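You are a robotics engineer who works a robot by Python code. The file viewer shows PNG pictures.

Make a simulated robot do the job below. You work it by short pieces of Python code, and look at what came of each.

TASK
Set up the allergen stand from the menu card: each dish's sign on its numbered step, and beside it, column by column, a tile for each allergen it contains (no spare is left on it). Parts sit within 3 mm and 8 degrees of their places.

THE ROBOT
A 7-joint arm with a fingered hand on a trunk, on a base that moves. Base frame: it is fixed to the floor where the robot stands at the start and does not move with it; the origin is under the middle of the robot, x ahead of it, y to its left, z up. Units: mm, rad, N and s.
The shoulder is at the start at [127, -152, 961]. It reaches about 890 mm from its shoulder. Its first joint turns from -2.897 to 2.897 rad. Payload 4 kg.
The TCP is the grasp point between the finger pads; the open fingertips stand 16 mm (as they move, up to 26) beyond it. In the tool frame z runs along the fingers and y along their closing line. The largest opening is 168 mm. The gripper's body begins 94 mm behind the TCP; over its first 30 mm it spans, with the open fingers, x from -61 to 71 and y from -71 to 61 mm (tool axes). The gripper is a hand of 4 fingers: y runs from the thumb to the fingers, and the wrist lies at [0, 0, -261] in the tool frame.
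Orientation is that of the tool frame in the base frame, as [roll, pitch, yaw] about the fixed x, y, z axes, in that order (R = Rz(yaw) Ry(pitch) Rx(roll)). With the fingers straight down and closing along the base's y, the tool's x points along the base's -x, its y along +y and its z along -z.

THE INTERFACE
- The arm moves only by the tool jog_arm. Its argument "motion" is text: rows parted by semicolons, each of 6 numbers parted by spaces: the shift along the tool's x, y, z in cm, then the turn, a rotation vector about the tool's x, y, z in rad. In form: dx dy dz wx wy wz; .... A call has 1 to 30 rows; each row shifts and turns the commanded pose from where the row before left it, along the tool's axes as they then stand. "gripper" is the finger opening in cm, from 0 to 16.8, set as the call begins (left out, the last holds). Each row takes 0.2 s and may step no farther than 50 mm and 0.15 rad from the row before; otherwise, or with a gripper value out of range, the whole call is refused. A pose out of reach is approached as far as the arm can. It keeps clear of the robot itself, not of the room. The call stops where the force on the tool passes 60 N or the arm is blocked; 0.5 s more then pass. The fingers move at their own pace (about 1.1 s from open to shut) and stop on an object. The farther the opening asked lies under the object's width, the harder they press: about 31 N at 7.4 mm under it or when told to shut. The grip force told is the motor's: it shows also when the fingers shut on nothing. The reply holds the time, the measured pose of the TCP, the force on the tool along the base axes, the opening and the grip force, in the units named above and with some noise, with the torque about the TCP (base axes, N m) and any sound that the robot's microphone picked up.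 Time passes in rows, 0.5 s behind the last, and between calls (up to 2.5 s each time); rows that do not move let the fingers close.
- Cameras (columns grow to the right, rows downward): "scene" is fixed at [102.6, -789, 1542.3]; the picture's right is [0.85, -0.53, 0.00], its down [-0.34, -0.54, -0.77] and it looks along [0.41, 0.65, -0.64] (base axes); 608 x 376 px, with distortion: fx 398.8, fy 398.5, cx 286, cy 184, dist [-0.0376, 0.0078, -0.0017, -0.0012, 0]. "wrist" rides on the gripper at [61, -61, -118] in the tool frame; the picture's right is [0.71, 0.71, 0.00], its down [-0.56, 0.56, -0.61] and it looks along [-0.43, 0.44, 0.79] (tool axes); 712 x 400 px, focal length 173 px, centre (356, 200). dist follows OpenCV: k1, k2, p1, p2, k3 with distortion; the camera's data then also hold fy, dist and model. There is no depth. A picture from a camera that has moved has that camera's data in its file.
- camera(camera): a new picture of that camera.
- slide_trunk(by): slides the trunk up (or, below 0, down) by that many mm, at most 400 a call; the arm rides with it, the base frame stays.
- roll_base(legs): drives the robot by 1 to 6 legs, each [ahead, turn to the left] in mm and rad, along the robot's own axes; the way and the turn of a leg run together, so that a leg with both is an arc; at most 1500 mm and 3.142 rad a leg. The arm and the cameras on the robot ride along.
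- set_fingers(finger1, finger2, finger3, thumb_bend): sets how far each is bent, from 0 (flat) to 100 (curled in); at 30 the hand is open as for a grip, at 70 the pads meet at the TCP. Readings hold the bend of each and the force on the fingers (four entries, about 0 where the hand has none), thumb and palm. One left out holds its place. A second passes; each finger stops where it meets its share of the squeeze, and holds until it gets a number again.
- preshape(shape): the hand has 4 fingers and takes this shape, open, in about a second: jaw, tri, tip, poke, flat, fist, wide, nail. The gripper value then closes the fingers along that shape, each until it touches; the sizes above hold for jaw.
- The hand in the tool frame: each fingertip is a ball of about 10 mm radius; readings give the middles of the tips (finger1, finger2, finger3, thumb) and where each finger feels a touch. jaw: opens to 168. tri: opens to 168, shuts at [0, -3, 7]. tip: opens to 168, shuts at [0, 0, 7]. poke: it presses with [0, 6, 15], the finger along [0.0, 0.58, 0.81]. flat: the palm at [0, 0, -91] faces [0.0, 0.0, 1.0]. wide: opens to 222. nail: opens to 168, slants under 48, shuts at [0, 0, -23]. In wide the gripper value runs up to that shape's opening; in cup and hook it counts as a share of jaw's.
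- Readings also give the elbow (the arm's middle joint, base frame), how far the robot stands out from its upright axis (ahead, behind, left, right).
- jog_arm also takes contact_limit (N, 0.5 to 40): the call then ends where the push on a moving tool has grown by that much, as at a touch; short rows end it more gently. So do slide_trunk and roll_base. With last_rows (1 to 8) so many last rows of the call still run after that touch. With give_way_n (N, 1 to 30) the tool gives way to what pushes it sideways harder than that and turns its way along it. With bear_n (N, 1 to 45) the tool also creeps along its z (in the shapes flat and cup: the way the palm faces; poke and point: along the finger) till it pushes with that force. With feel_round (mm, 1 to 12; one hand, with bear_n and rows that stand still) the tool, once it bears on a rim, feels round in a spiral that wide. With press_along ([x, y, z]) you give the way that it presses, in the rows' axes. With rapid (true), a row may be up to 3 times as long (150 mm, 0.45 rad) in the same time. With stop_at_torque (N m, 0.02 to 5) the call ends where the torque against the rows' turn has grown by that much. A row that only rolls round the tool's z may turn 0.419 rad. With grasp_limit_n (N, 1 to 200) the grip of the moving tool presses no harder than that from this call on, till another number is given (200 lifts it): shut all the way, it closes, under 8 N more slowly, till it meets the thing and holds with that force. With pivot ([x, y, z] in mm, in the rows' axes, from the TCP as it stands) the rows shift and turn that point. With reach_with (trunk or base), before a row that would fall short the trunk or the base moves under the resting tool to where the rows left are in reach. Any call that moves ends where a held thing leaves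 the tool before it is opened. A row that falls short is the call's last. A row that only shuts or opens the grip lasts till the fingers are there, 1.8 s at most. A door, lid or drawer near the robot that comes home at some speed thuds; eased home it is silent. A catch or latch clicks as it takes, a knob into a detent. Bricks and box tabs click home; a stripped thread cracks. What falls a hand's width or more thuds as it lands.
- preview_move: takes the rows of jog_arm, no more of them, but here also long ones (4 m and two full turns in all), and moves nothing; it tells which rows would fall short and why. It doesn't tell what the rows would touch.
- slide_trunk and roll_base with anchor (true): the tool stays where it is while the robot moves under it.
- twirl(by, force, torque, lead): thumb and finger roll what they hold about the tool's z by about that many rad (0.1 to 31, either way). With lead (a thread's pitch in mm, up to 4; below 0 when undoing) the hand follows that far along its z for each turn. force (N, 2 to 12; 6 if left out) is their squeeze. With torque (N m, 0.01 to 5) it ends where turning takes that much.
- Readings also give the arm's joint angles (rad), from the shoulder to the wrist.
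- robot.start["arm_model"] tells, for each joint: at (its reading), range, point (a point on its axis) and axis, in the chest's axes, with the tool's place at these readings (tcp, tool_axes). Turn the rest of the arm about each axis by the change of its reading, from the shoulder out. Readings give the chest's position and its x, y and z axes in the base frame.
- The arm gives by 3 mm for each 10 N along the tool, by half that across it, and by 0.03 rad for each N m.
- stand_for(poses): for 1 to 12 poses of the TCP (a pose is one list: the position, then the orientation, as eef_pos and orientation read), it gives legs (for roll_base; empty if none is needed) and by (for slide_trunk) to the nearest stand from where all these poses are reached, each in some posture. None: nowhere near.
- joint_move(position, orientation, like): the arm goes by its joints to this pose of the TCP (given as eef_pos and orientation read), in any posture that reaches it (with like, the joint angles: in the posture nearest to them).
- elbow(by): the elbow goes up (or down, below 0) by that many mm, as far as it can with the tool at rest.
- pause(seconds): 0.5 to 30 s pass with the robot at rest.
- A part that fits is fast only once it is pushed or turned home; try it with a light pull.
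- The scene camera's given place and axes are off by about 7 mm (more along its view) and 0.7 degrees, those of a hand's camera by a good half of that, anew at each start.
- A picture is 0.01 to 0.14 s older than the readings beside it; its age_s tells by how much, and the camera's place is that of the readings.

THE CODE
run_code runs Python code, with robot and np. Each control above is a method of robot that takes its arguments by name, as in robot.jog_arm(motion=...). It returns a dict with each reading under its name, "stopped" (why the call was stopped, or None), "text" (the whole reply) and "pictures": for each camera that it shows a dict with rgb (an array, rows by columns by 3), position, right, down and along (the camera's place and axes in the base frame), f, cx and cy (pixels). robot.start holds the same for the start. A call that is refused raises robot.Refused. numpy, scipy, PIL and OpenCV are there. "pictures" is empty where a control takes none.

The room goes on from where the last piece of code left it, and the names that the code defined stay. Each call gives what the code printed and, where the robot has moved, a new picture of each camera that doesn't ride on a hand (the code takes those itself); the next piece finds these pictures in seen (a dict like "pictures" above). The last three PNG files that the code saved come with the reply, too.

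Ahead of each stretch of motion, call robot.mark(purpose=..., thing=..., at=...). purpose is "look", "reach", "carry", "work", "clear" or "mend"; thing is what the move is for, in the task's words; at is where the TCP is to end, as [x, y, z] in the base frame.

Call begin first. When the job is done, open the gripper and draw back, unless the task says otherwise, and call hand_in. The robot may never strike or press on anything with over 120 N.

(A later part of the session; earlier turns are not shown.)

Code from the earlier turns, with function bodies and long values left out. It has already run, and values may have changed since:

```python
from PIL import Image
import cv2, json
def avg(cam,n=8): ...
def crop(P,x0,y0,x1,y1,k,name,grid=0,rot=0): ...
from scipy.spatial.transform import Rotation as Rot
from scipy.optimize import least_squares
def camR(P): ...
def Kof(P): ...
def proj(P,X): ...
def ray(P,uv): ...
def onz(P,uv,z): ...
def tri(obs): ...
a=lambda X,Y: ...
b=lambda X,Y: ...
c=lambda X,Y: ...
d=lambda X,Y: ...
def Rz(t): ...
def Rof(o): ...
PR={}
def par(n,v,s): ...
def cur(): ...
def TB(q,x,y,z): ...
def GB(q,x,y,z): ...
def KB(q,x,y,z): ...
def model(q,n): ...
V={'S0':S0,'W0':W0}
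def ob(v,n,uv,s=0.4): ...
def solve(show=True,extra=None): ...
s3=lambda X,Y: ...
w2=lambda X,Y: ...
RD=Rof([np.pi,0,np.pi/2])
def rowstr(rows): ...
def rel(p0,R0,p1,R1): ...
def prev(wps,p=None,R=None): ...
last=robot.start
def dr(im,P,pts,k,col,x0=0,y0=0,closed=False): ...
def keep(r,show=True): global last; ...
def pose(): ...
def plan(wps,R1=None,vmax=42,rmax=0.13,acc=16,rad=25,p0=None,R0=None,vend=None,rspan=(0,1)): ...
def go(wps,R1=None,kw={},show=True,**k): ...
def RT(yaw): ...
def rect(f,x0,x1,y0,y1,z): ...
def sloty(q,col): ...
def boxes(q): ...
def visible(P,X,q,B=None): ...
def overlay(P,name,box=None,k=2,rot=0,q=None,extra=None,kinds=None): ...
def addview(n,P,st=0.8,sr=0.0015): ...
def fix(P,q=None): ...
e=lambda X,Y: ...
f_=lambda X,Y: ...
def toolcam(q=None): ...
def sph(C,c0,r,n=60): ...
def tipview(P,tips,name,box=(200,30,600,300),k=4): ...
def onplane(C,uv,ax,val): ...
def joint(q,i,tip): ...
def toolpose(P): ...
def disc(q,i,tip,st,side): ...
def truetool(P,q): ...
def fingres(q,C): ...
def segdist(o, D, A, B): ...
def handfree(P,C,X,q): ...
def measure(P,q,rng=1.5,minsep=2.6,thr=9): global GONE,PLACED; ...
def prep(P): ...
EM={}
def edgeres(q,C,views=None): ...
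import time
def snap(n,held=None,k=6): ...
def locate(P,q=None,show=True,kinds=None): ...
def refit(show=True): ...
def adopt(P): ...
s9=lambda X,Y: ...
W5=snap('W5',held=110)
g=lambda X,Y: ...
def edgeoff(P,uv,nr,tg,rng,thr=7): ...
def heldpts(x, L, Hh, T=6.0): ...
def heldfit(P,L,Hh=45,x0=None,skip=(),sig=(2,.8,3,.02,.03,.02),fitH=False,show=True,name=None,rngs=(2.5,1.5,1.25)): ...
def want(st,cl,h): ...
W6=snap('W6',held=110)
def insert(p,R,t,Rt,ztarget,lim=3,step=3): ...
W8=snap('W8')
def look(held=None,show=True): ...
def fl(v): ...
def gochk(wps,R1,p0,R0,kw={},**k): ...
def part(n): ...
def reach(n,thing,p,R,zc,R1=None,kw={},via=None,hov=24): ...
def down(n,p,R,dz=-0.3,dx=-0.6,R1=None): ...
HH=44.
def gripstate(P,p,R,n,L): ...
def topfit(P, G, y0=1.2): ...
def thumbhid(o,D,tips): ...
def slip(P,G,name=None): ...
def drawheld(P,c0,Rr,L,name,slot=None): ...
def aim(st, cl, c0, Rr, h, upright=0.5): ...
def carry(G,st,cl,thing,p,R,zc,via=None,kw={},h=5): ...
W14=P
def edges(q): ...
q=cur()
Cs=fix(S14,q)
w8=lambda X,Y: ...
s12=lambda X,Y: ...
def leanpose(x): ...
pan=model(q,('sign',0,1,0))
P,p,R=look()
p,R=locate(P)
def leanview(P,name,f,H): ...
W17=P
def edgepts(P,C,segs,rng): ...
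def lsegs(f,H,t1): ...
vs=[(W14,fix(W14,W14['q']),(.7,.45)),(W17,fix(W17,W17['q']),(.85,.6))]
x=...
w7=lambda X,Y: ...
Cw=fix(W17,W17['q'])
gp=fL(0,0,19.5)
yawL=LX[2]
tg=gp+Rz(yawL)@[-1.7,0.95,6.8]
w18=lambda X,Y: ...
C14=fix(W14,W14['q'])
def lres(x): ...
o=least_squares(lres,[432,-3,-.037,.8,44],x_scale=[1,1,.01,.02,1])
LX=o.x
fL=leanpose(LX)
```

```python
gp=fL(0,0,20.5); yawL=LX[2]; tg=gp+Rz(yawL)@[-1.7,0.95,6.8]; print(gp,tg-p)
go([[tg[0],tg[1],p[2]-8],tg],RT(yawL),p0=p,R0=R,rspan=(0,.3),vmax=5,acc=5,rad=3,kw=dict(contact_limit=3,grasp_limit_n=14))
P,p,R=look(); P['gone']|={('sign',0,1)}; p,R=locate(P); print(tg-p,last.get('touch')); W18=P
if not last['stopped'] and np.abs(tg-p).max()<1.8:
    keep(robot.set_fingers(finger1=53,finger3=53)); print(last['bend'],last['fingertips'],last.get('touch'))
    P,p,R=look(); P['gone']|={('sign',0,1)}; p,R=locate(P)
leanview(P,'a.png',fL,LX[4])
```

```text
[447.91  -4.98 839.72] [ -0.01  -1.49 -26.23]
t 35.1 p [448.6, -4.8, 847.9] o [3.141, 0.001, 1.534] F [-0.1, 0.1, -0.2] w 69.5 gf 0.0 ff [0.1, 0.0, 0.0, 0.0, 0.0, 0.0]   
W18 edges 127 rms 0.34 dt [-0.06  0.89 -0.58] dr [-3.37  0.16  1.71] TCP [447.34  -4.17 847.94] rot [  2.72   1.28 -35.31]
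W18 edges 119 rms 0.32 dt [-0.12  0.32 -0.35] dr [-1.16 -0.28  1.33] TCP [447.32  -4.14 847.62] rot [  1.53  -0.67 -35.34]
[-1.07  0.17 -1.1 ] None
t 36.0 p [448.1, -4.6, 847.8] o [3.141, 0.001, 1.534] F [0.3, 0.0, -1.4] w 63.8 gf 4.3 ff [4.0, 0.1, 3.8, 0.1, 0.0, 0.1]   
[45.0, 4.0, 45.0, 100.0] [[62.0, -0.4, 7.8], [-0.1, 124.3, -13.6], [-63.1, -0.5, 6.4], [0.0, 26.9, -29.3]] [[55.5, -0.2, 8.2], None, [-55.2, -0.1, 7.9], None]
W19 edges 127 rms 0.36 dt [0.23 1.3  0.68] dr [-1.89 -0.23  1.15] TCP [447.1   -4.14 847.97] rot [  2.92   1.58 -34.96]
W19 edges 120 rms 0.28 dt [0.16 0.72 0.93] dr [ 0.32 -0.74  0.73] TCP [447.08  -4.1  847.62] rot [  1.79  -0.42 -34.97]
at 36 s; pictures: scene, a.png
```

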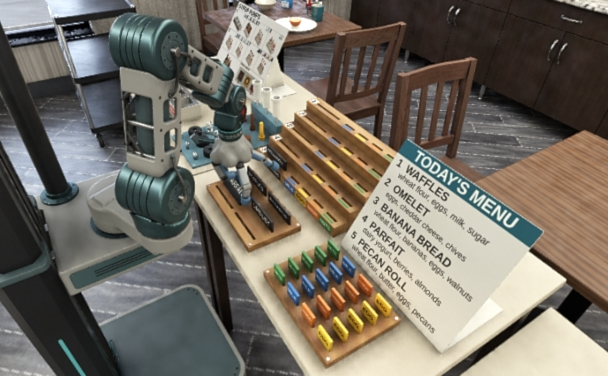

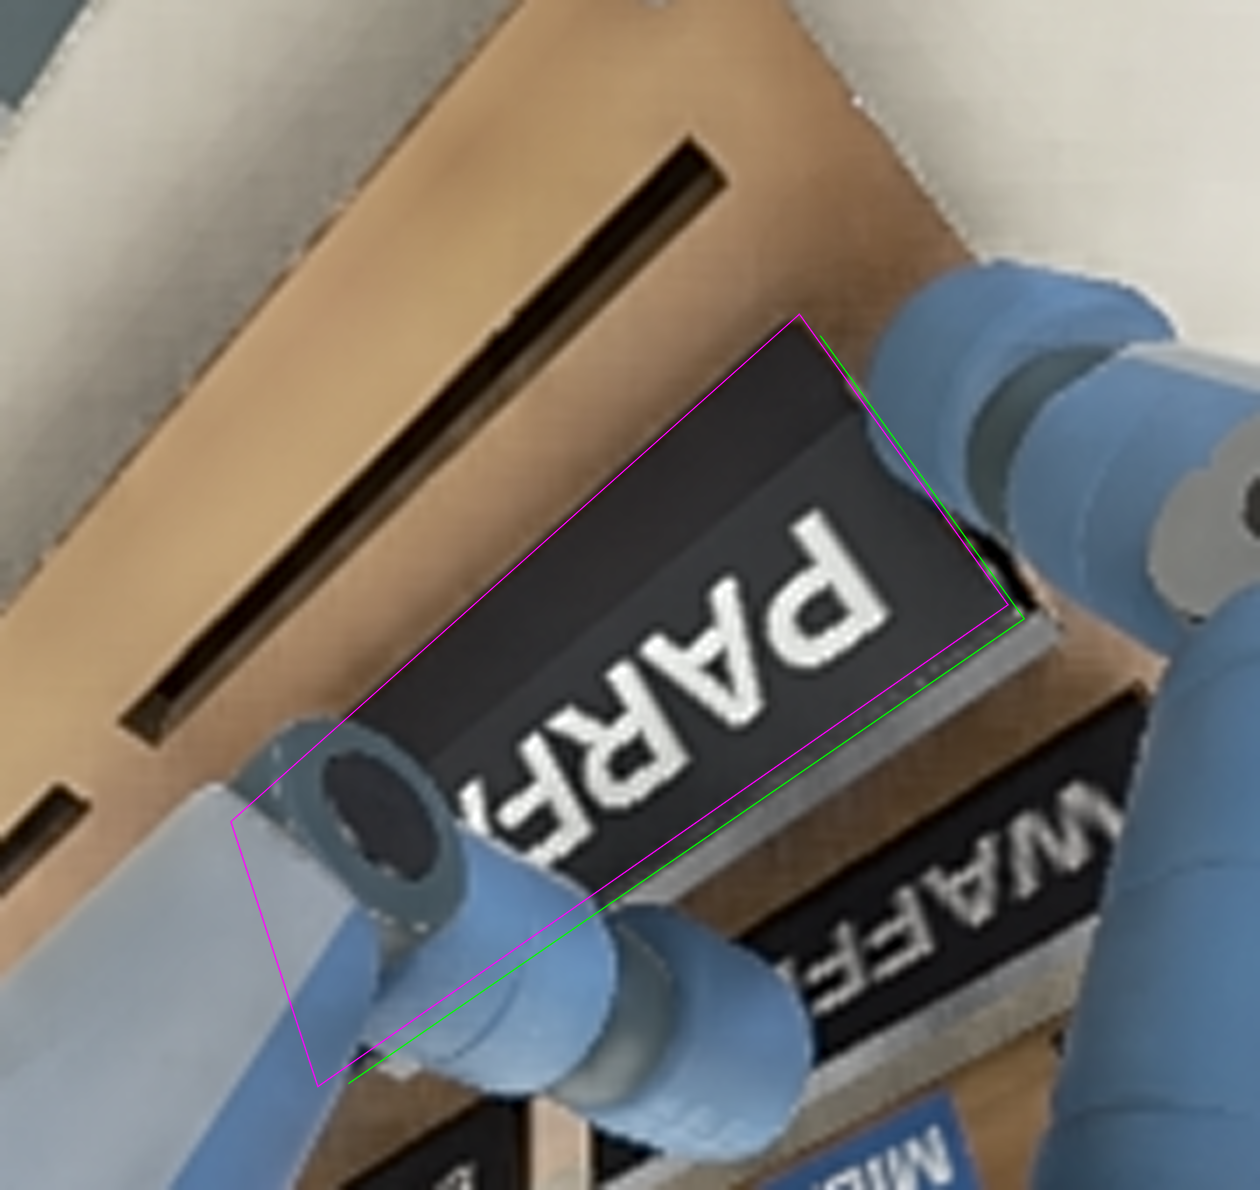

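```python
def thumbhid(o,D,tips):
    t=np.array(tips[3],float); q=cur(); J=joint(q,3,t); h=(segdist(o,D,t,t+(J-t)*.27)<14.5)|(segdist(o,D,t+(J-t)*.27,J)<14.5)|(segdist(o,D,J,np.array([0,-q['fr0'],q['fz0']]))<16)
    t=np.array(tips[0],float)
    if t[0]<80: h|=segdist(o,D,t,joint(q,0,t))<14.5
    return h
W19=P; Rw=Rz(LX[2])@Rot.from_rotvec([0,LX[3],0]).as_matrix()@RD
G=dict(P=P,L=110,c=R.T@(fL(0,0,HH)-p),Rr=R.T@Rw); print(G['c'],G['c']+G['Rr']@[0,0,HH],Rot.from_matrix(G['Rr']).as_rotvec())
t,Rt=aim(4,-1,G['c'],G['Rr'],7,upright=1); print(t,Rot.from_matrix(Rt@RD.T).as_rotvec())
robot.mark(purpose='carry',thing='PARFAIT sign',at=fl(t-[0,0,14]))
gochk([[p[0]-3,p[1],922],[t[0],t[1],925],t],Rt,p,R,rspan=(.17,.75),vmax=32,acc=9,vend=9)
print(last['bend'],last.get('touch'),last['joint angles'])
P,p,R=look()
if last.get('touch'):
    c0,Rr=slip(P,G); G['now']=(c0,Rr); t,Rt=aim(4,-1,c0,Rr,7,upright=1); print('err',t-p,Rot.from_matrix(Rt@R.T).as_rotvec()*1e3)
def bigview(P,c0,Rr,L,name,slot,box=(290,90,450,250),k=8):
    Ct=toolcam(); E,_=heldpts(np.r_[c0,Rot.from_matrix(Rr).as_rotvec()],L,HH); x0_,y0_,x1_,y1_=box
    im=cv2.resize(np.clip((P['rgb']/255)**.8*255,0,255).astype(np.uint8)[y0_:y1_,x0_:x1_],None,fx=k,fy=k,interpolation=cv2.INTER_CUBIC)
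    for A,B in E.values(): dr(im,Ct,np.array([A,B]),k,(255,0,255),x0_,y0_)
    Eq=edges(cur()); Cc=fix(P,P['q'])
    for i in range(4): dr(im,Cc,np.array(Eq[('slot',)+slot+(i,)]),k,(0,255,0),x0_,y0_)
    Image.fromarray(np.rot90(im,2)).save(name)
bigview(P,*G.get('now',(G['c'],G['Rr'])),110,'a.png',(4,-1))
S20=avg('scene',6); crop(S20,225,85,335,195,10,'s.png')
```

```text
[ -0.85  13.76 -11.74] [ -0.87 -10.39  25.04] [ 0.58 -0.    0.  ]
[652.39  46.46 899.64] [-0.01 -0.58 -0.02]
t 39.1 p [654.1, 45.5, 898.9] o [2.56, 0.007, 1.544] F [0.8, -0.4, -0.5] w 63.8 gf 4.3 ff [4.0, 0.0, 3.9, 0.1, 0.0, 0.0]   
[45.0, 4.0, 45.0, 100.0] [[55.0, -0.8, 7.8], None, [-55.6, 0.0, 7.5], None] [1.042, -1.763, 0.264, 2.08, 0.412, 0.325, 0.518]
W20 edges 203 rms 0.70 dt [ 0.18 -0.15  0.09] dr [ 1.31 -3.4  -1.67] TCP [653.48  46.49 898.72] rot [ -12.8  -585.22  -21.93]
slip [-0.22  0.18  0.54] [12.06 -8.66  5.15] rms 7.1 foot [ -1.2  -10.44  25.43]
err [-1.58  0.14  1.21] [10.49 -7.77 11.47]
at 39 s; pictures: scene, a.png, s.png
```

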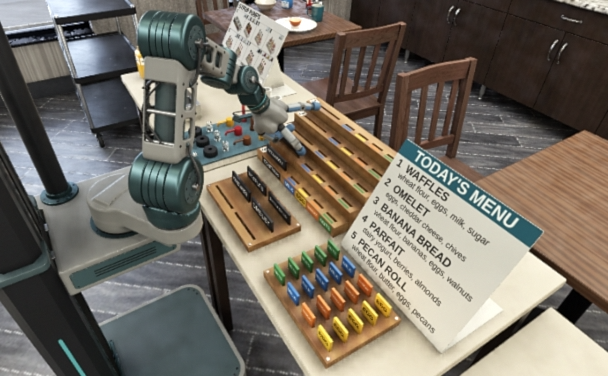

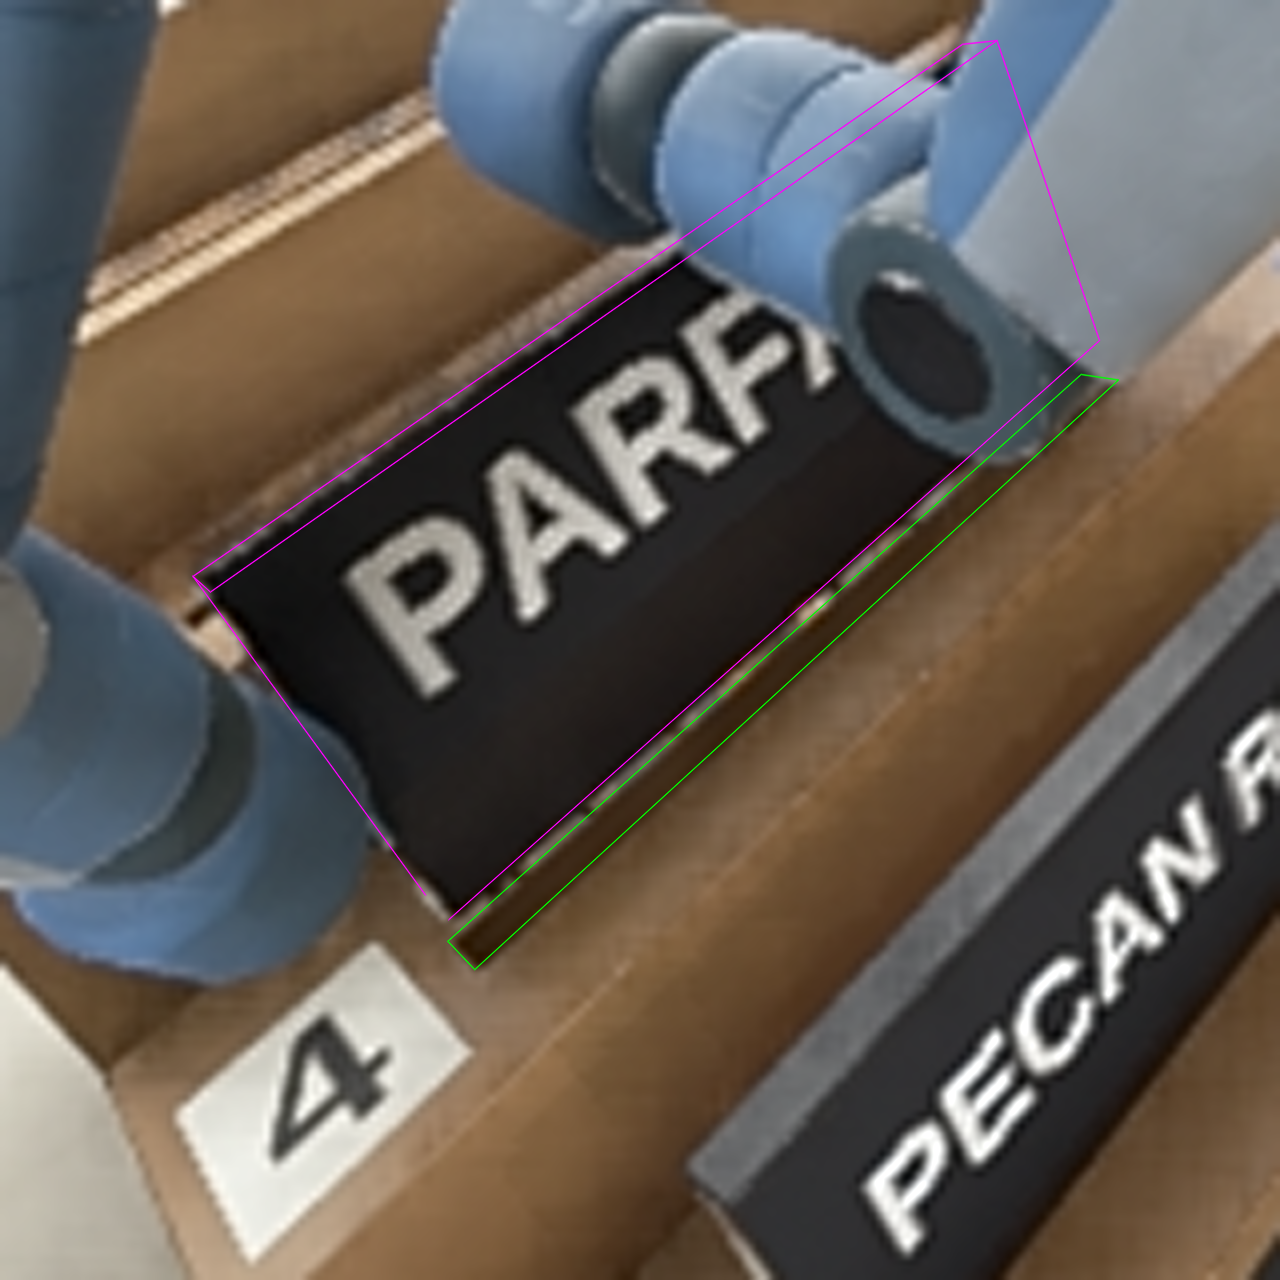

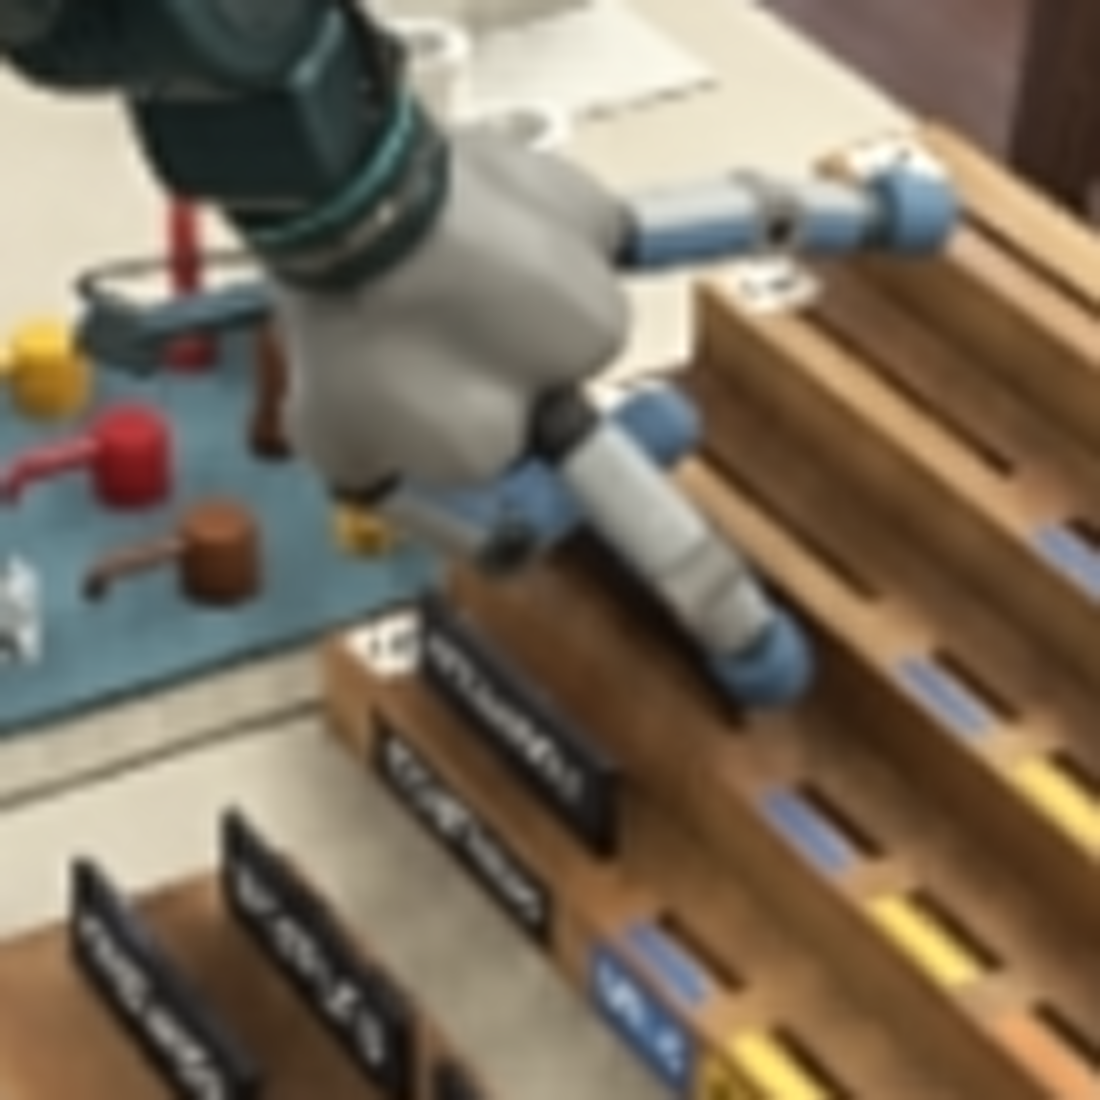

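```python
_hf0=handfree
def handfree(P,C,X,q):
    ok=_hf0(P,C,X,q)
    if P.get('hb') is not None:
        c0,Rr,L=P['hb']; p,R=truetool(P,q); Rw=R@Rr; cc=p+R@(c0+Rr@[0,0,HH/2]); o=C['position']
        oo=Rw.T@(o-cc); dd=(X-o)@Rw; h=np.array([L/2+3,5.5,HH/2+2.5]); t1=(-h-oo)/dd; t2=(h-oo)/dd; tn=np.minimum(t1,t2).max(1); tf=np.maximum(t1,t2).min(1); ok&=~((tn<tf)&(tn<1))
    return ok
W20=P; P['hb']=(*G['now'],110); p,R=locate(P)
c0,Rr=G['now']; Rr=(Rot.from_matrix([Rr,G['Rr']]).mean()).as_matrix(); c0=(c0+G['now'][1]@[0,0,HH]+G['c']+G['Rr']@[0,0,HH])/2-Rr@[0,0,HH]
t,Rt=aim(4,-1,c0,Rr,-7.5,upright=1); print('err',t-p,Rot.from_matrix(Rt@R.T).as_rotvec()*1e3)
insert(p,R,t,Rt,t[2],lim=2,step=2.5); print(last.get('touch'),last['torque'])
P,p,R=look(show=False); P['hb']=(c0,Rr,110); p,R=locate(P); print('left',t-p); c1,R1=slip(P,G); bigview(P,c1,R1,110,'a.png',(4,-1))
```

```text
W20 edges 207 rms 0.68 dt [ 0.17 -0.09  0.05] dr [ 2.9  -4.09 -2.97] TCP [653.54  46.41 899.03] rot [ -12.83 -587.31  -22.54]
err [ -1.4    0.13 -13.75] [8.3  0.38 7.51]
t 40.7 p [652.6, 46.8, 893.5] o [2.561, -0.005, 1.552] F [-0.1, -0.2, 1.2] w 63.8 gf 4.2 ff [3.9, 0.0, 3.8, 0.0, 0.0, 0.1] STOP stopped in row 6: the force on the tool changed by as much as was asked; the commanded pose now lies on the row's line, as far along as the tool got 
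[[54.9, 0.7, 8.0], None, [-55.6, -0.2, 7.2], None] [-0.04, 0.01, 0.05]
W21 edges 203 rms 0.60 dt [0.58 0.15 0.37] dr [ 0.42 -1.51 -1.9 ] TCP [652.3   46.48 893.3 ] rot [  -0.42 -583.16  -18.  ]
left [-0.16  0.06 -8.01]
slip [-0.34  0.49  0.47] [ 19.04 -17.45   8.02] rms 9.2 foot [ -1.45 -10.26  25.27]
at 41 s; pictures: scene, a.png
```

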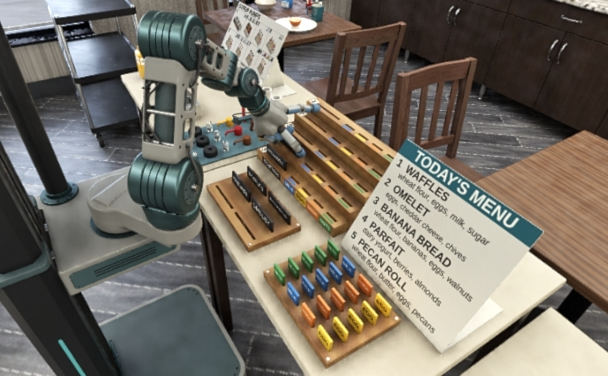

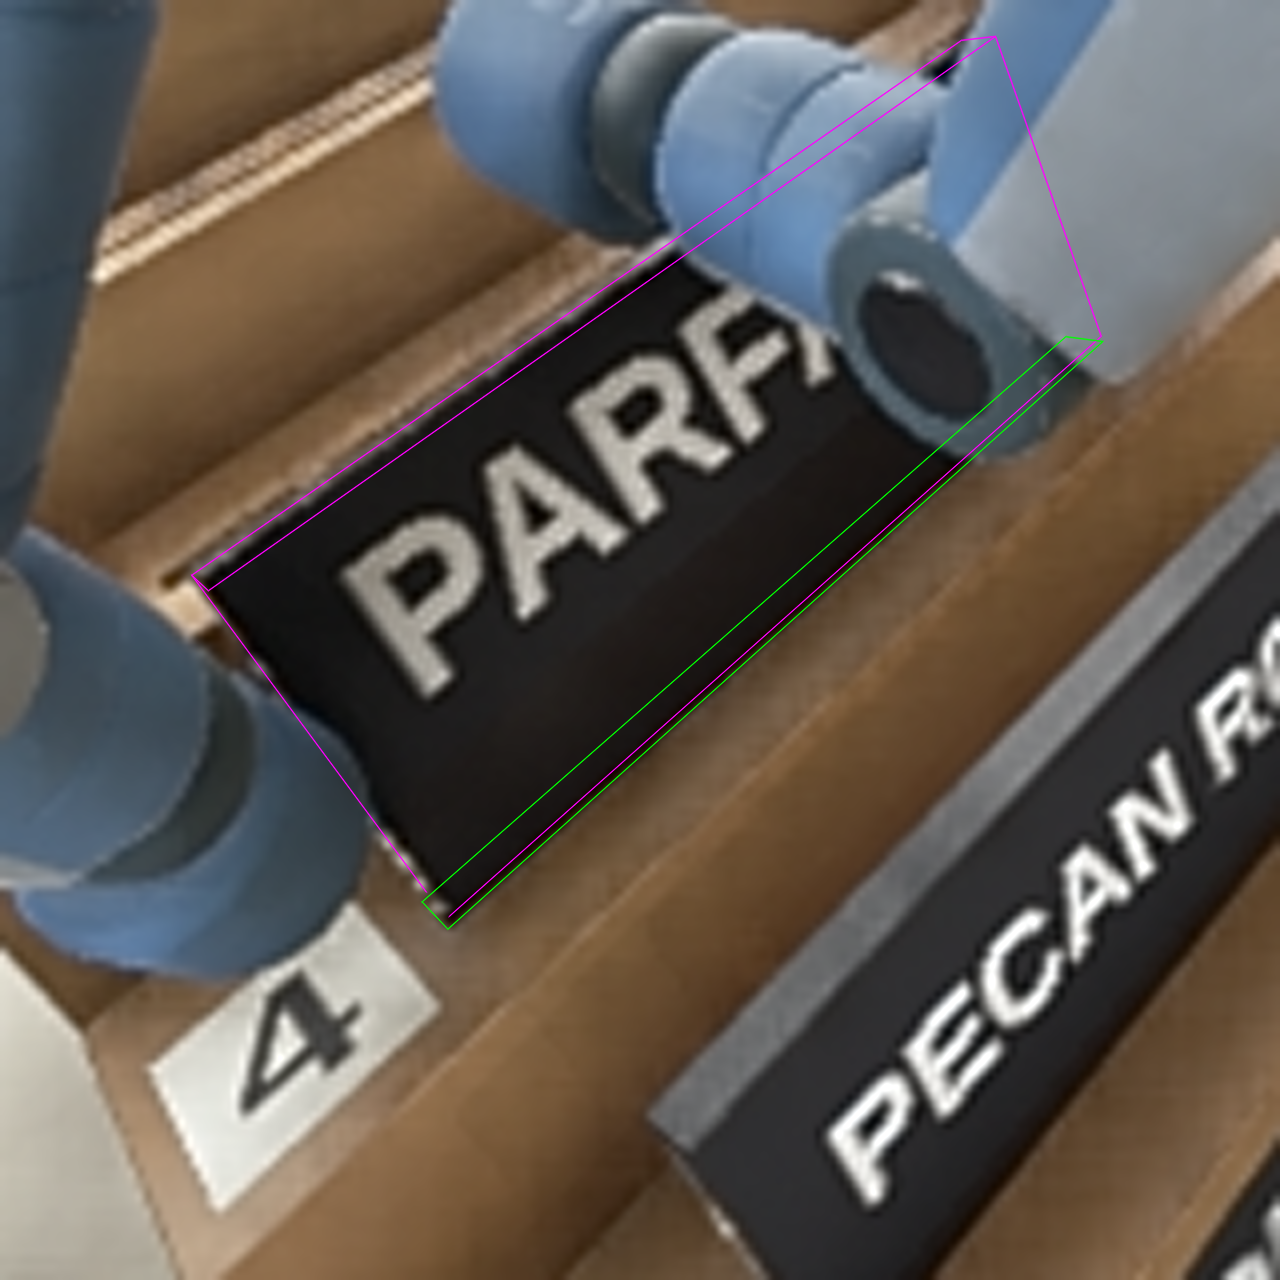

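```python
W21=P; Pa=avg('wrist',16); Cc=fix(P,P['q']); zs=model(q,('slot',4,-1,0))[2]
def rectify(im,C,st,cl,z,xr=(-14,14),yr=(-20,66),k=14):
    q=cur(); o=model(q,('slot',st,cl,0)); xs=np.arange(xr[1],xr[0],-1/k); ys=np.arange(yr[1],yr[0],-1/k)
    Y,X=np.meshgrid(ys,xs); Pt=o+np.stack([X,Y,0*X+z],-1).reshape(-1,3)@Rz(q['kyaw']).T; uv=proj(C,Pt).reshape(*X.shape,2).astype(np.float32)
    out=cv2.remap(im.astype(np.float32),uv[...,0],uv[...,1],cv2.INTER_CUBIC); out=np.ascontiguousarray((np.clip(out,0,255)/255)**.5*255).astype(np.uint8)
    l=sloty(q,cl)[1]
    for x in (-3.3,3.3):
        for y in np.arange(-l/2,l/2,5): cv2.circle(out,(int((yr[1]-y)*k),int((xr[1]-x)*k)),2,(0,255,0),-1)
    for y in (-l/2,l/2):
        for x in (-3.3,0,3.3): cv2.circle(out,(int((yr[1]-y)*k),int((xr[1]-x)*k)),2,(0,255,0),-1)
    return out
Image.fromarray(np.vstack([rectify(Pa['rgb'],Cc,4,-1,0),rectify(W20['rgb'],fix(W20,W20['q']),4,-1,0)])).save('a.png')
from collections import defaultdict
E=edges(P['q']); dd=defaultdict(list)
for k,t_,uv,nr,of in P['M']: dd[k[:2]].append(float((proj(Cc,E[k][0]+t_*(E[k][1]-E[k][0]))[0]-uv)@nr))
print({k:(len(v),round(np.mean(v),2),round(np.std(v),2)) for k,v in dd.items()})
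overlay(P,'w.png',k=2,q=P['q'],rot=2)
```

```text
{('tb', 0): (1, np.float64(-0.09), np.float64(0.0)), ('tb', 1): (7, np.float64(0.08), np.float64(0.16)), ('tb', 2): (7, np.float64(-0.1), np.float64(0.29)), ('gb', 0): (5, np.float64(0.42), np.float64(0.25)), ('gb', 1): (12, np.float64(0.84), np.float64(0.27)), ('tile', 0): (8, np.float64(0.02), np.float64(0.31)), ('tilev', 0): (15, np.float64(0.07), np.float64(0.55)), ('tile', 1): (6, np.float64(-0.14), np.float64(0.19)), ('tilev', 1): (3, np.float64(-0.26), np.float64(0.07)), ('tile', 2): (5, np.float64(0.11), np.float64(0.42)), ('tile', 3): (3, np.float64(0.34), np.float64(0.39)), ('tilev', 3): (3, np.float64(0.48), np.float64(0.19)), ('sign', 0): (27, np.float64(-0.73), np.float64(0.73)), ('signv', 0): (10, np.float64(-0.18), np.float64(0.34)), ('sign', 1): (12, np.float64(0.4), np.float64(0.62)), ('signv', 1): (3, np.float64(-0.67), np.float64(0.64)), ('step', 4): (7, np.float64(0.1), np.float64(0.3)), ('step', 5): (27, np.float64(0.13), np.float64(0.3)), ('slot', 5): (20, np.float64(-0.12), np.float64(0.17)), ('lab', 5): (22, np.float64(-0.44), np.float64(0.5))}
at 41 s; pictures: a.png, w.png
```

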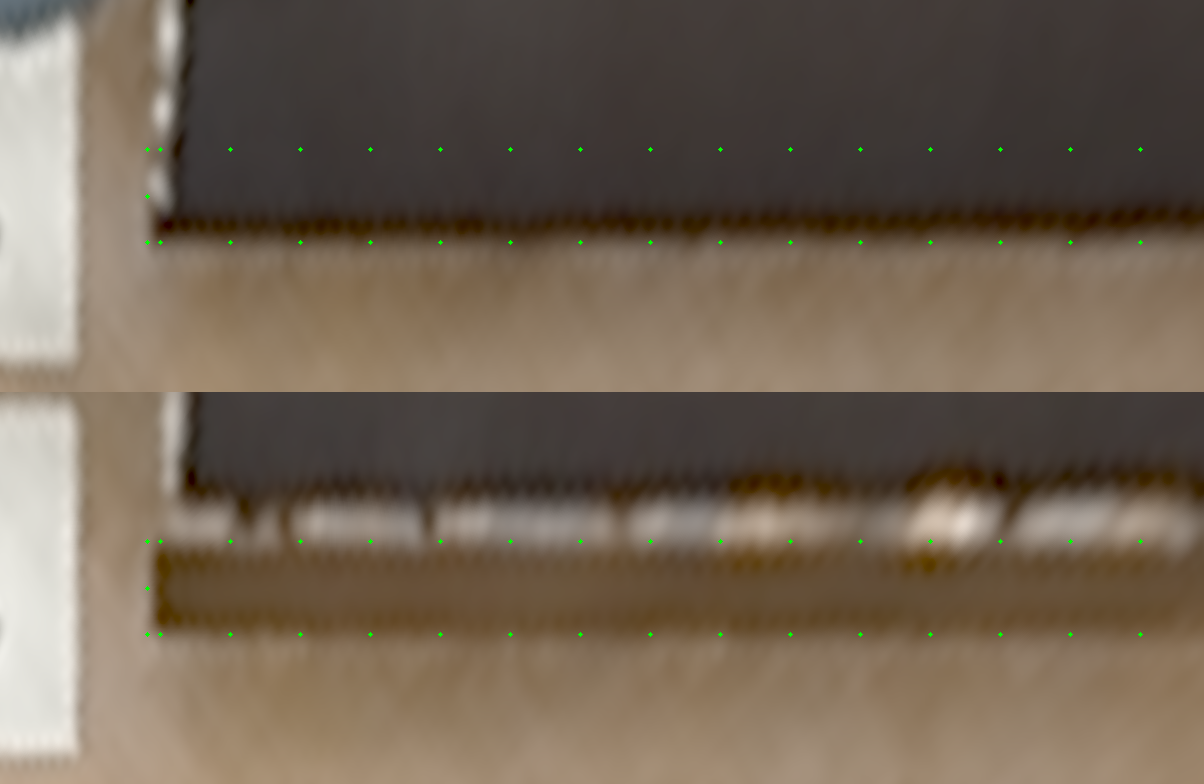

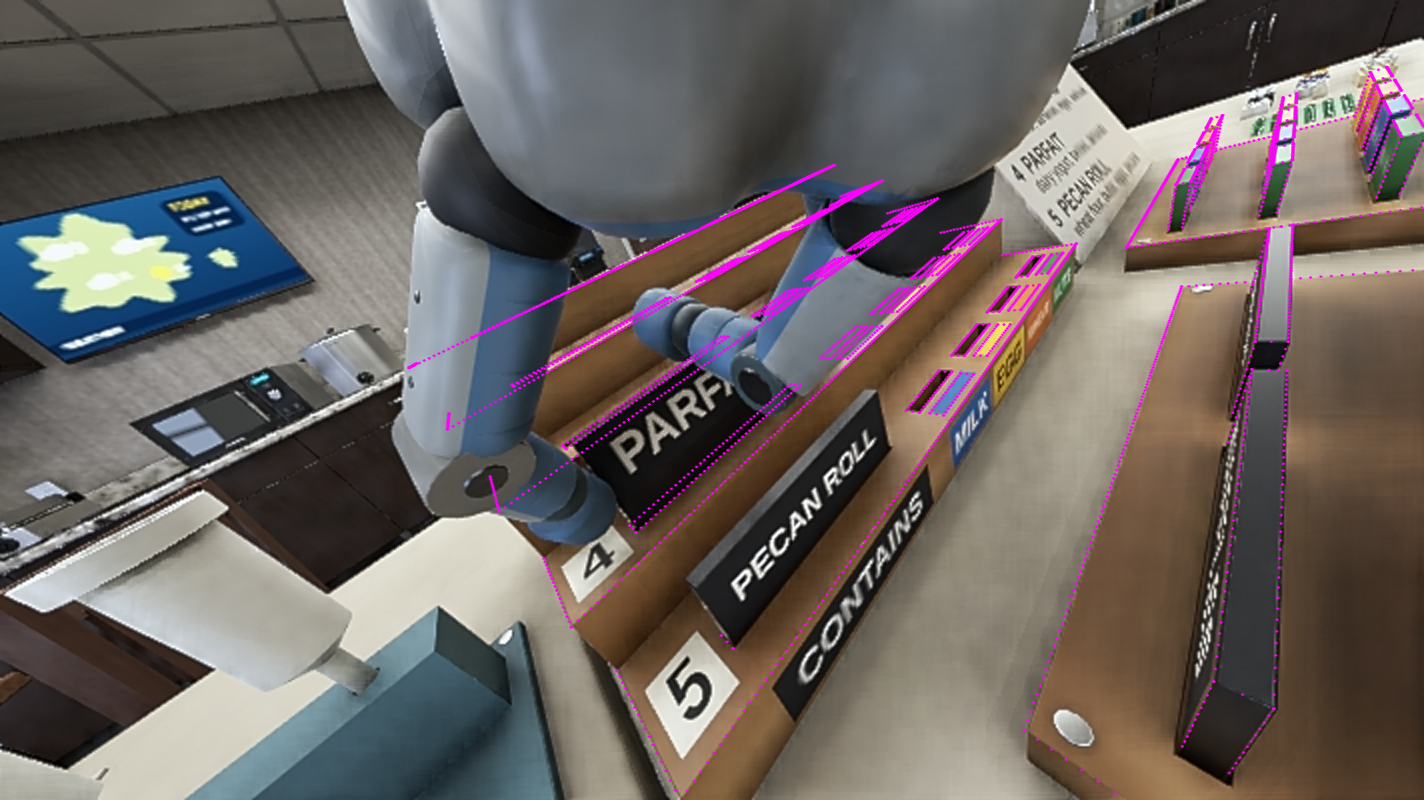

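```python
def wrow(R,v): return np.r_[R.T@np.array(v,float)/10,0,0,0]
rows=[wrow(R,[-.4,.3,1.0]),wrow(R,[-.35,.25,0])]+[wrow(R,[0,0,-2.3])]*4
keep(robot.jog_arm(motion=rowstr(rows),contact_limit=2.5)); print(last.get('touch'),last['torque'])
P,p,R=look(show=False); P['hb']=(c0,Rr,110); p,R=locate(P); print('left',t-p); c1,R1=slip(P,G); bigview(P,c1,R1,110,'a.png',(4,-1))
Image.fromarray(rectify(P['rgb'],fix(P,P['q']),4,-1,0)).save('b.png')
```

```text
t 42.1 p [651.3, 46.7, 892.3] o [2.561, -0.007, 1.552] F [0.3, -0.7, -0.8] w 63.8 gf 3.9 ff [3.9, 0.0, 3.9, 0.0, 0.0, 0.0] STOP stopped in row 5: the force on the tool changed by as much as was asked; the commanded pose now lies on the row's line, as far along as the tool got 
[[55.4, -0.2, 8.2], None, [-54.3, -0.5, 6.8], None] [-0.01, -0.02, 0.0]
W22 edges 166 rms 0.63 dt [-1.16  0.57  0.57] dr [ 1.25 -4.2  -1.53] TCP [650.26  47.01 892.63] rot [   2.04 -581.78  -15.64]
left [ 1.89 -0.46 -7.34]
slip [-0.3   1.15 -0.31] [ 21.48 -15.69   5.11] rms 7.0 foot [-1.41 -9.65 24.47]
at 42 s; pictures: scene, a.png, b.png
```

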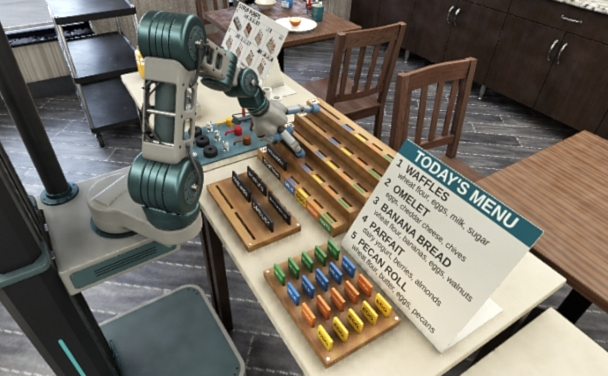

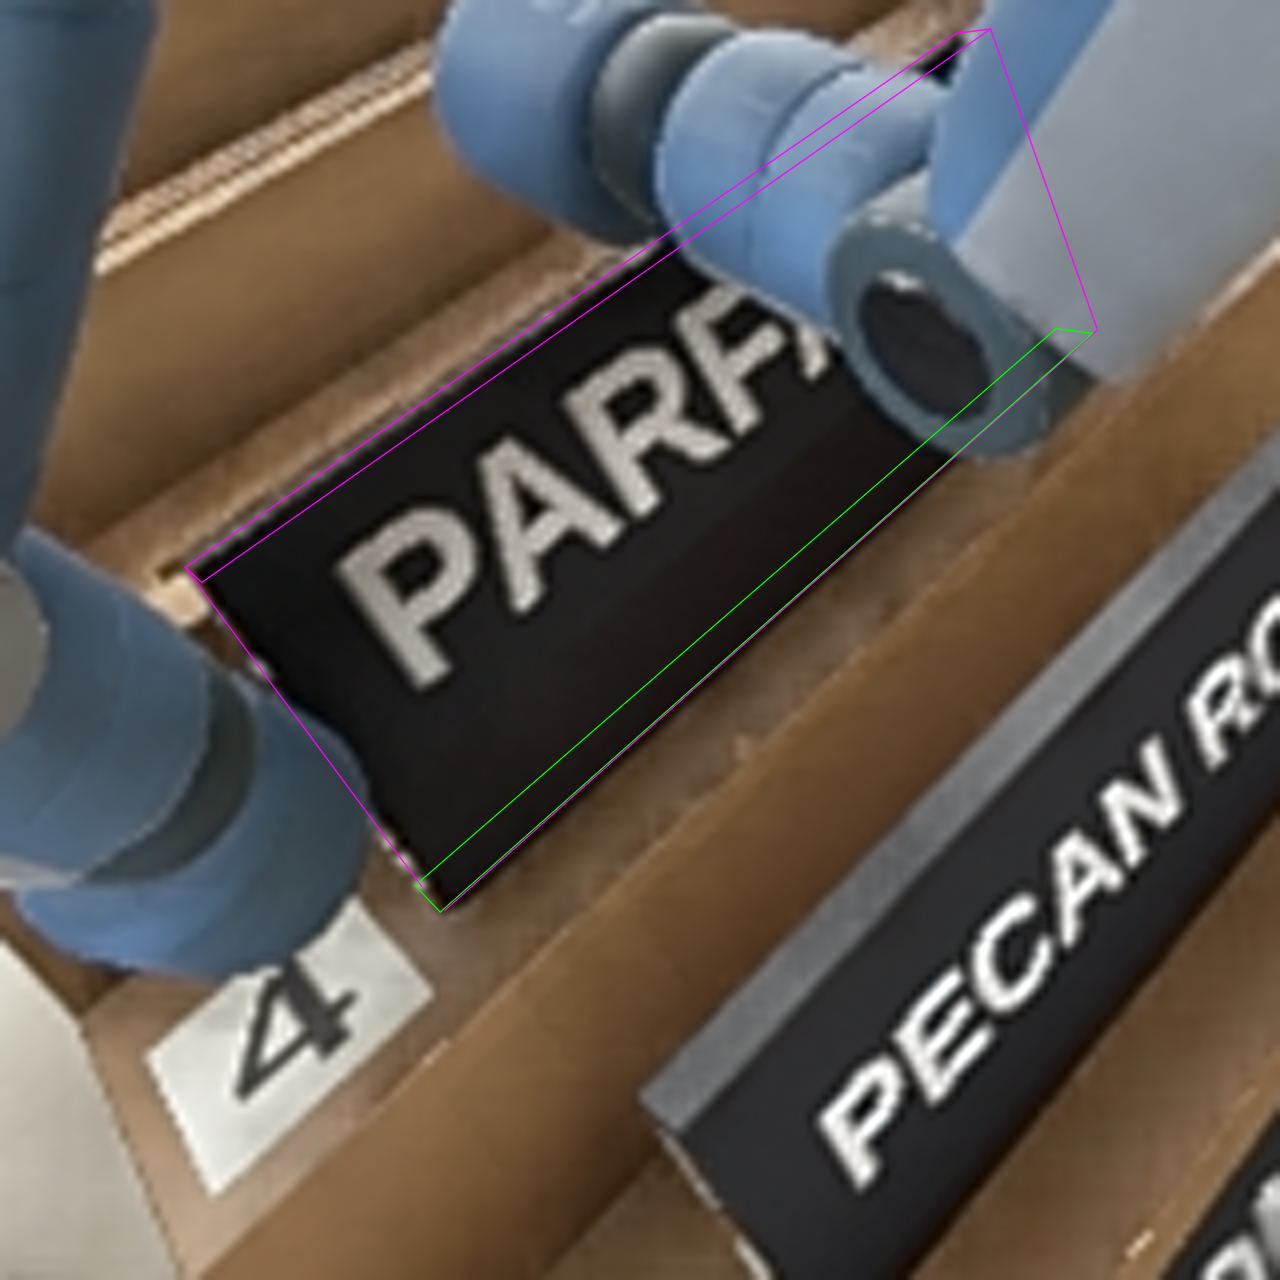

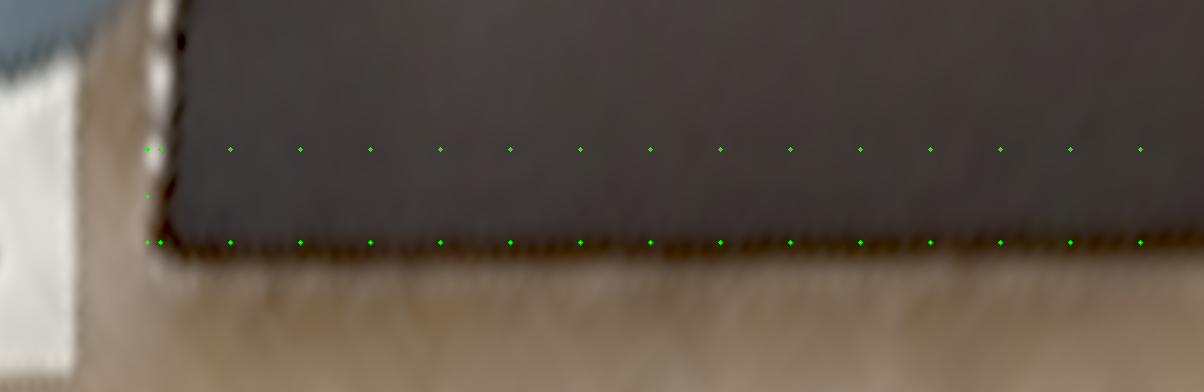

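```python
W22=P
_edges1=edges
for n,v,s in [('knw',24,3),('knl',24,3)]: par(n,v,s)
def edges(q):
    E=_edges1(q); Rk=Rz(q['kyaw']); ok=KB(q,0,0,0); K=lambda *v: ok+Rk@v
    for st in range(1,6):
        k=5-st; x=k*q['kdx']+q['knx']
        for i,e_ in enumerate(rect(K,x-q['knw']/2,x+q['knw']/2,q['kny']-q['knl']/2,q['kny']+q['knl']/2,k*q['kdz']+.1)): E[('nump',st,0,i)]=e_
    return E
C5=fix(W5,W5['q']); zs5=model(q,('slot',5,-1,0))
cs=[Rz(q['kyaw']).T@(onz(C5,(540-X/6-.5,290-Y/6-.5),zs5[2])-KB(q,0,0,0)) for X,Y in [(803,925),(890,1031),(765,1156),(678,1037)]]; print(np.array(cs))
cs=np.array(cs); PR['knw'][:2]=[np.ptp(cs[:,0])-.3]*2; PR['knl'][:2]=[np.ptp(cs[:,1])-.3]*2
for v in ('W5','W8'): pass
for P_ in (W5,W6,W8,W20,W21): 
    locate(P_); adopt(P_)
t0=time.time(); refit()
for v in [v for v in EM if v[0]=='W' and 'q' in V[v]]:
    locate(V[v],show=False); EM[v]=V[v]['M']
refit(); print(time.time()-t0); q=cur()
for P_ in (W5,W8,W20,W21,W22): locate(P_)
```

```text
[[ 12.69 165.27   0.  ]
 [-11.27 165.34   0.  ]
 [-11.68 189.54   0.  ]
 [ 12.31 189.82   0.  ]]
W5 edges 377 rms 0.42 dt [-0.1  -0.27  0.02] dr [-0.47 -0.52  0.63] TCP [613.49  48.13 897.23] rot [ -1.43  -3.72 -32.96]
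W6 edges 394 rms 0.43 dt [ 0.8  -0.05 -0.34] dr [-2.13  0.71 -0.81] TCP [613.23  46.77 883.37] rot [  3.13   2.57 -23.86]
W8 edges 411 rms 0.44 dt [1.48 0.69 1.17] dr [0.23 0.96 0.94] TCP [612.43  47.58 874.73] rot [ -4.24   7.05 -23.68]
W20 edges 245 rms 0.69 dt [0.97 0.07 0.15] dr [ 0.13 -2.02 -2.12] TCP [653.88  46.84 898.96] rot [ -12.19 -583.83  -23.04]
W21 edges 224 rms 0.61 dt [0.69 0.28 0.46] dr [-0.33 -1.01 -1.86] TCP [652.39  46.46 893.29] rot [  -0.1  -582.34  -18.21]
wt0=-0.5729; wr0=-0.0028; wt1=-3.269; wr1=0.006233; wt2=-5.14; wr2=0.004775; tx=464.9; ty=-407.1; tyaw=-0.03829; tz=820.5; ta=84.8; tb=117.7; tpx=35.98; tpy=57.91; th=33.08; tw=39.58; tt=6.082; tox=0.2403; gx=462.8; gy=-67.51; gyaw=-0.03788; ga=67.68; gb=127.4; gpx=50.1; gpy=128.1; gw=110; gh=33.05; gox=0.05981; gdz=-0.1643; kx=609.4; ky=-58.72; kyaw=-0.02483; kz=835.7; kdx=45.02; kdz=29.99; kpy=58.02; ksy=105.1; ksl=110.9; ktl=41.19; kny=178.1; knx=0.17; kfx=-18.08; kry=-209.7; kly=194.9; gt=5.935; ksw=6.681; kbt=14; tma=7.522; tmb=7.117; gma=7.425; gmb=7.765; klx=-10.66; klw=7.196; kll=39.82; fr0=41.77; fz0=-104.6; fL1=63.55; fL2=60.3; fw=9.703; fwt=10.01; J30=-0.2838; J65=0.6213; J5=-0.7522; rsw=7.075; rsl=111.7; rtl=42; knw=24.33; knl=24.33
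wt0=-0.5307; wr0=-0.003067; wt1=-3.446; wr1=0.00655; wt2=-4.868; wr2=0.005215; tx=464.9; ty=-407.1; tyaw=-0.03843; tz=820.2; ta=84.81; tb=117.7; tpx=36; tpy=57.91; th=33.04; tw=39.56; tt=6.097; tox=0.2827; gx=462.8; gy=-67.55; gyaw=-0.03761; ga=67.67; gb=127.4; gpx=50.06; gpy=128; gw=110; gh=33.07; gox=0.01398; gdz=-0.1495; kx=609.4; ky=-58.67; kyaw=-0.02492; kz=835.3; kdx=44.99; kdz=30.04; kpy=58.03; ksy=105; ksl=110.9; ktl=41.09; kny=178; knx=0.1898; kfx=-18.05; kry=-209.8; kly=194.8; gt=5.873; ksw=6.691; kbt=14; tma=7.501; tmb=7.122; gma=7.422; gmb=7.781; klx=-10.67; klw=7.023; kll=39.73; fr0=41.65; fz0=-104.6; fL1=63.93; fL2=60.03; fw=9.727; fwt=10.02; J30=-0.2853; J65=0.6241; J5=-0.756; rsw=7.118; rsl=111.8; rtl=42; knw=24.31; knl=24.29
85.36781358718872
W5 edges 374 rms 0.37 dt [-0.65 -0.31  0.13] dr [ 0.53 -1.07  0.39] TCP [613.25  47.7  897.21] rot [ -1.74  -4.84 -32.81]
W8 edges 398 rms 0.35 dt [0.91 0.75 1.2 ] dr [1.36 0.18 0.34] TCP [612.25  47.13 874.86] rot [ -4.36   5.56 -23.66]
W20 edges 272 rms 0.44 dt [ 0.31 -0.11  0.55] dr [ 0.68 -1.05 -1.23] TCP [653.7   46.15 898.39] rot [ -13.5  -583.28  -23.31]
W21 edges 244 rms 0.46 dt [0.34 0.11 0.38] dr [-0.94 -0.08 -0.7 ] TCP [652.    46.3  892.91] rot [  -0.76 -580.87  -18.05]
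W22 edges 244 rms 0.57 dt [-0.79  0.4   1.31] dr [ 2.06 -1.   -1.48] TCP [650.77  46.62 892.23] rot [   0.29 -580.53  -18.19]
at 42 s; pictures: none, as the robot has not moved
```

```python
def lineoff(P,C,A,B,nvec,rng=1.75,n=14):
    # offset (mm along nvec) of the picture's edge from the 3D line AB, at its start and end
    ts=np.linspace(0,1,n); o=[]
    for t in ts:
        X=A+t*(B-A); u=proj(C,X)[0]; tg_=proj(C,X+(B-A)*.01)[0]-u; tg_/=np.linalg.norm(tg_); nr=np.array([-tg_[1],tg_[0]]); k=(proj(C,X+nvec)[0]-u)@nr
        of=edgeoff(P,u,nr,tg_,rng); o.append(np.nan if of is None else of/k)
    o=np.array(o); ok=~np.isnan(o)
    if ok.sum()<3: return np.array([np.nan,np.nan])
    c_=np.polyfit(ts[ok],o[ok],1); return np.array([c_[1],c_.sum()])
Rk=Rz(q['kyaw']); so=model(q,('slot',4,-1,0)); SS=lambda *v: so+Rk@v; ex,ey=Rk[:,0],Rk[:,1]
for P_ in (W20,W21,W22):
    C_=fix(P_,P_['q']); yn=q['kny']-q['ksy']; h=q['knw']/2
    print(P_['name'],'plate front',lineoff(P_,C_,SS(q['knx']-h,yn+9,.1),SS(q['knx']-h,yn-9,.1),ex),'plate right',lineoff(P_,C_,SS(-10,yn-h,.1),SS(6,yn-h,.1),ey),'plate left',lineoff(P_,C_,SS(-10,yn+h,.1),SS(8,yn+h,.1),ey),
      'dark front',lineoff(P_,C_,SS(-3.5,52,0),SS(-3.5,-18,0),ex)-3.5,'dark left',lineoff(P_,C_,SS(-2.8,55,0),SS(-1,55,0),ey)+55)
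Image.fromarray(np.vstack([rectify(P_['rgb'],fix(P_,P_['q']),4,-1,0,yr=(-20,90)) for P_ in (W20,W21,W22)])).save('a.png')
```

```text
W20 plate front [0.21 0.09] plate right [-0.05 -0.09] plate left [-0.06  0.01] dark front [-3.56 -3.7 ] dark left [55.34 55.43]
W21 plate front [0.02 0.03] plate right [-0.02 -0.04] plate left [-0.16 -0.04] dark front [-3.62 -3.38] dark left [56.05 54.54]
W22 plate front [0.05 0.04] plate right [-0.06 -0.06] plate left [-0.09 -0.12] dark front [-4.53 -4.16] dark left [55.58 55.41]
at 42 s; pictures: a.png
```

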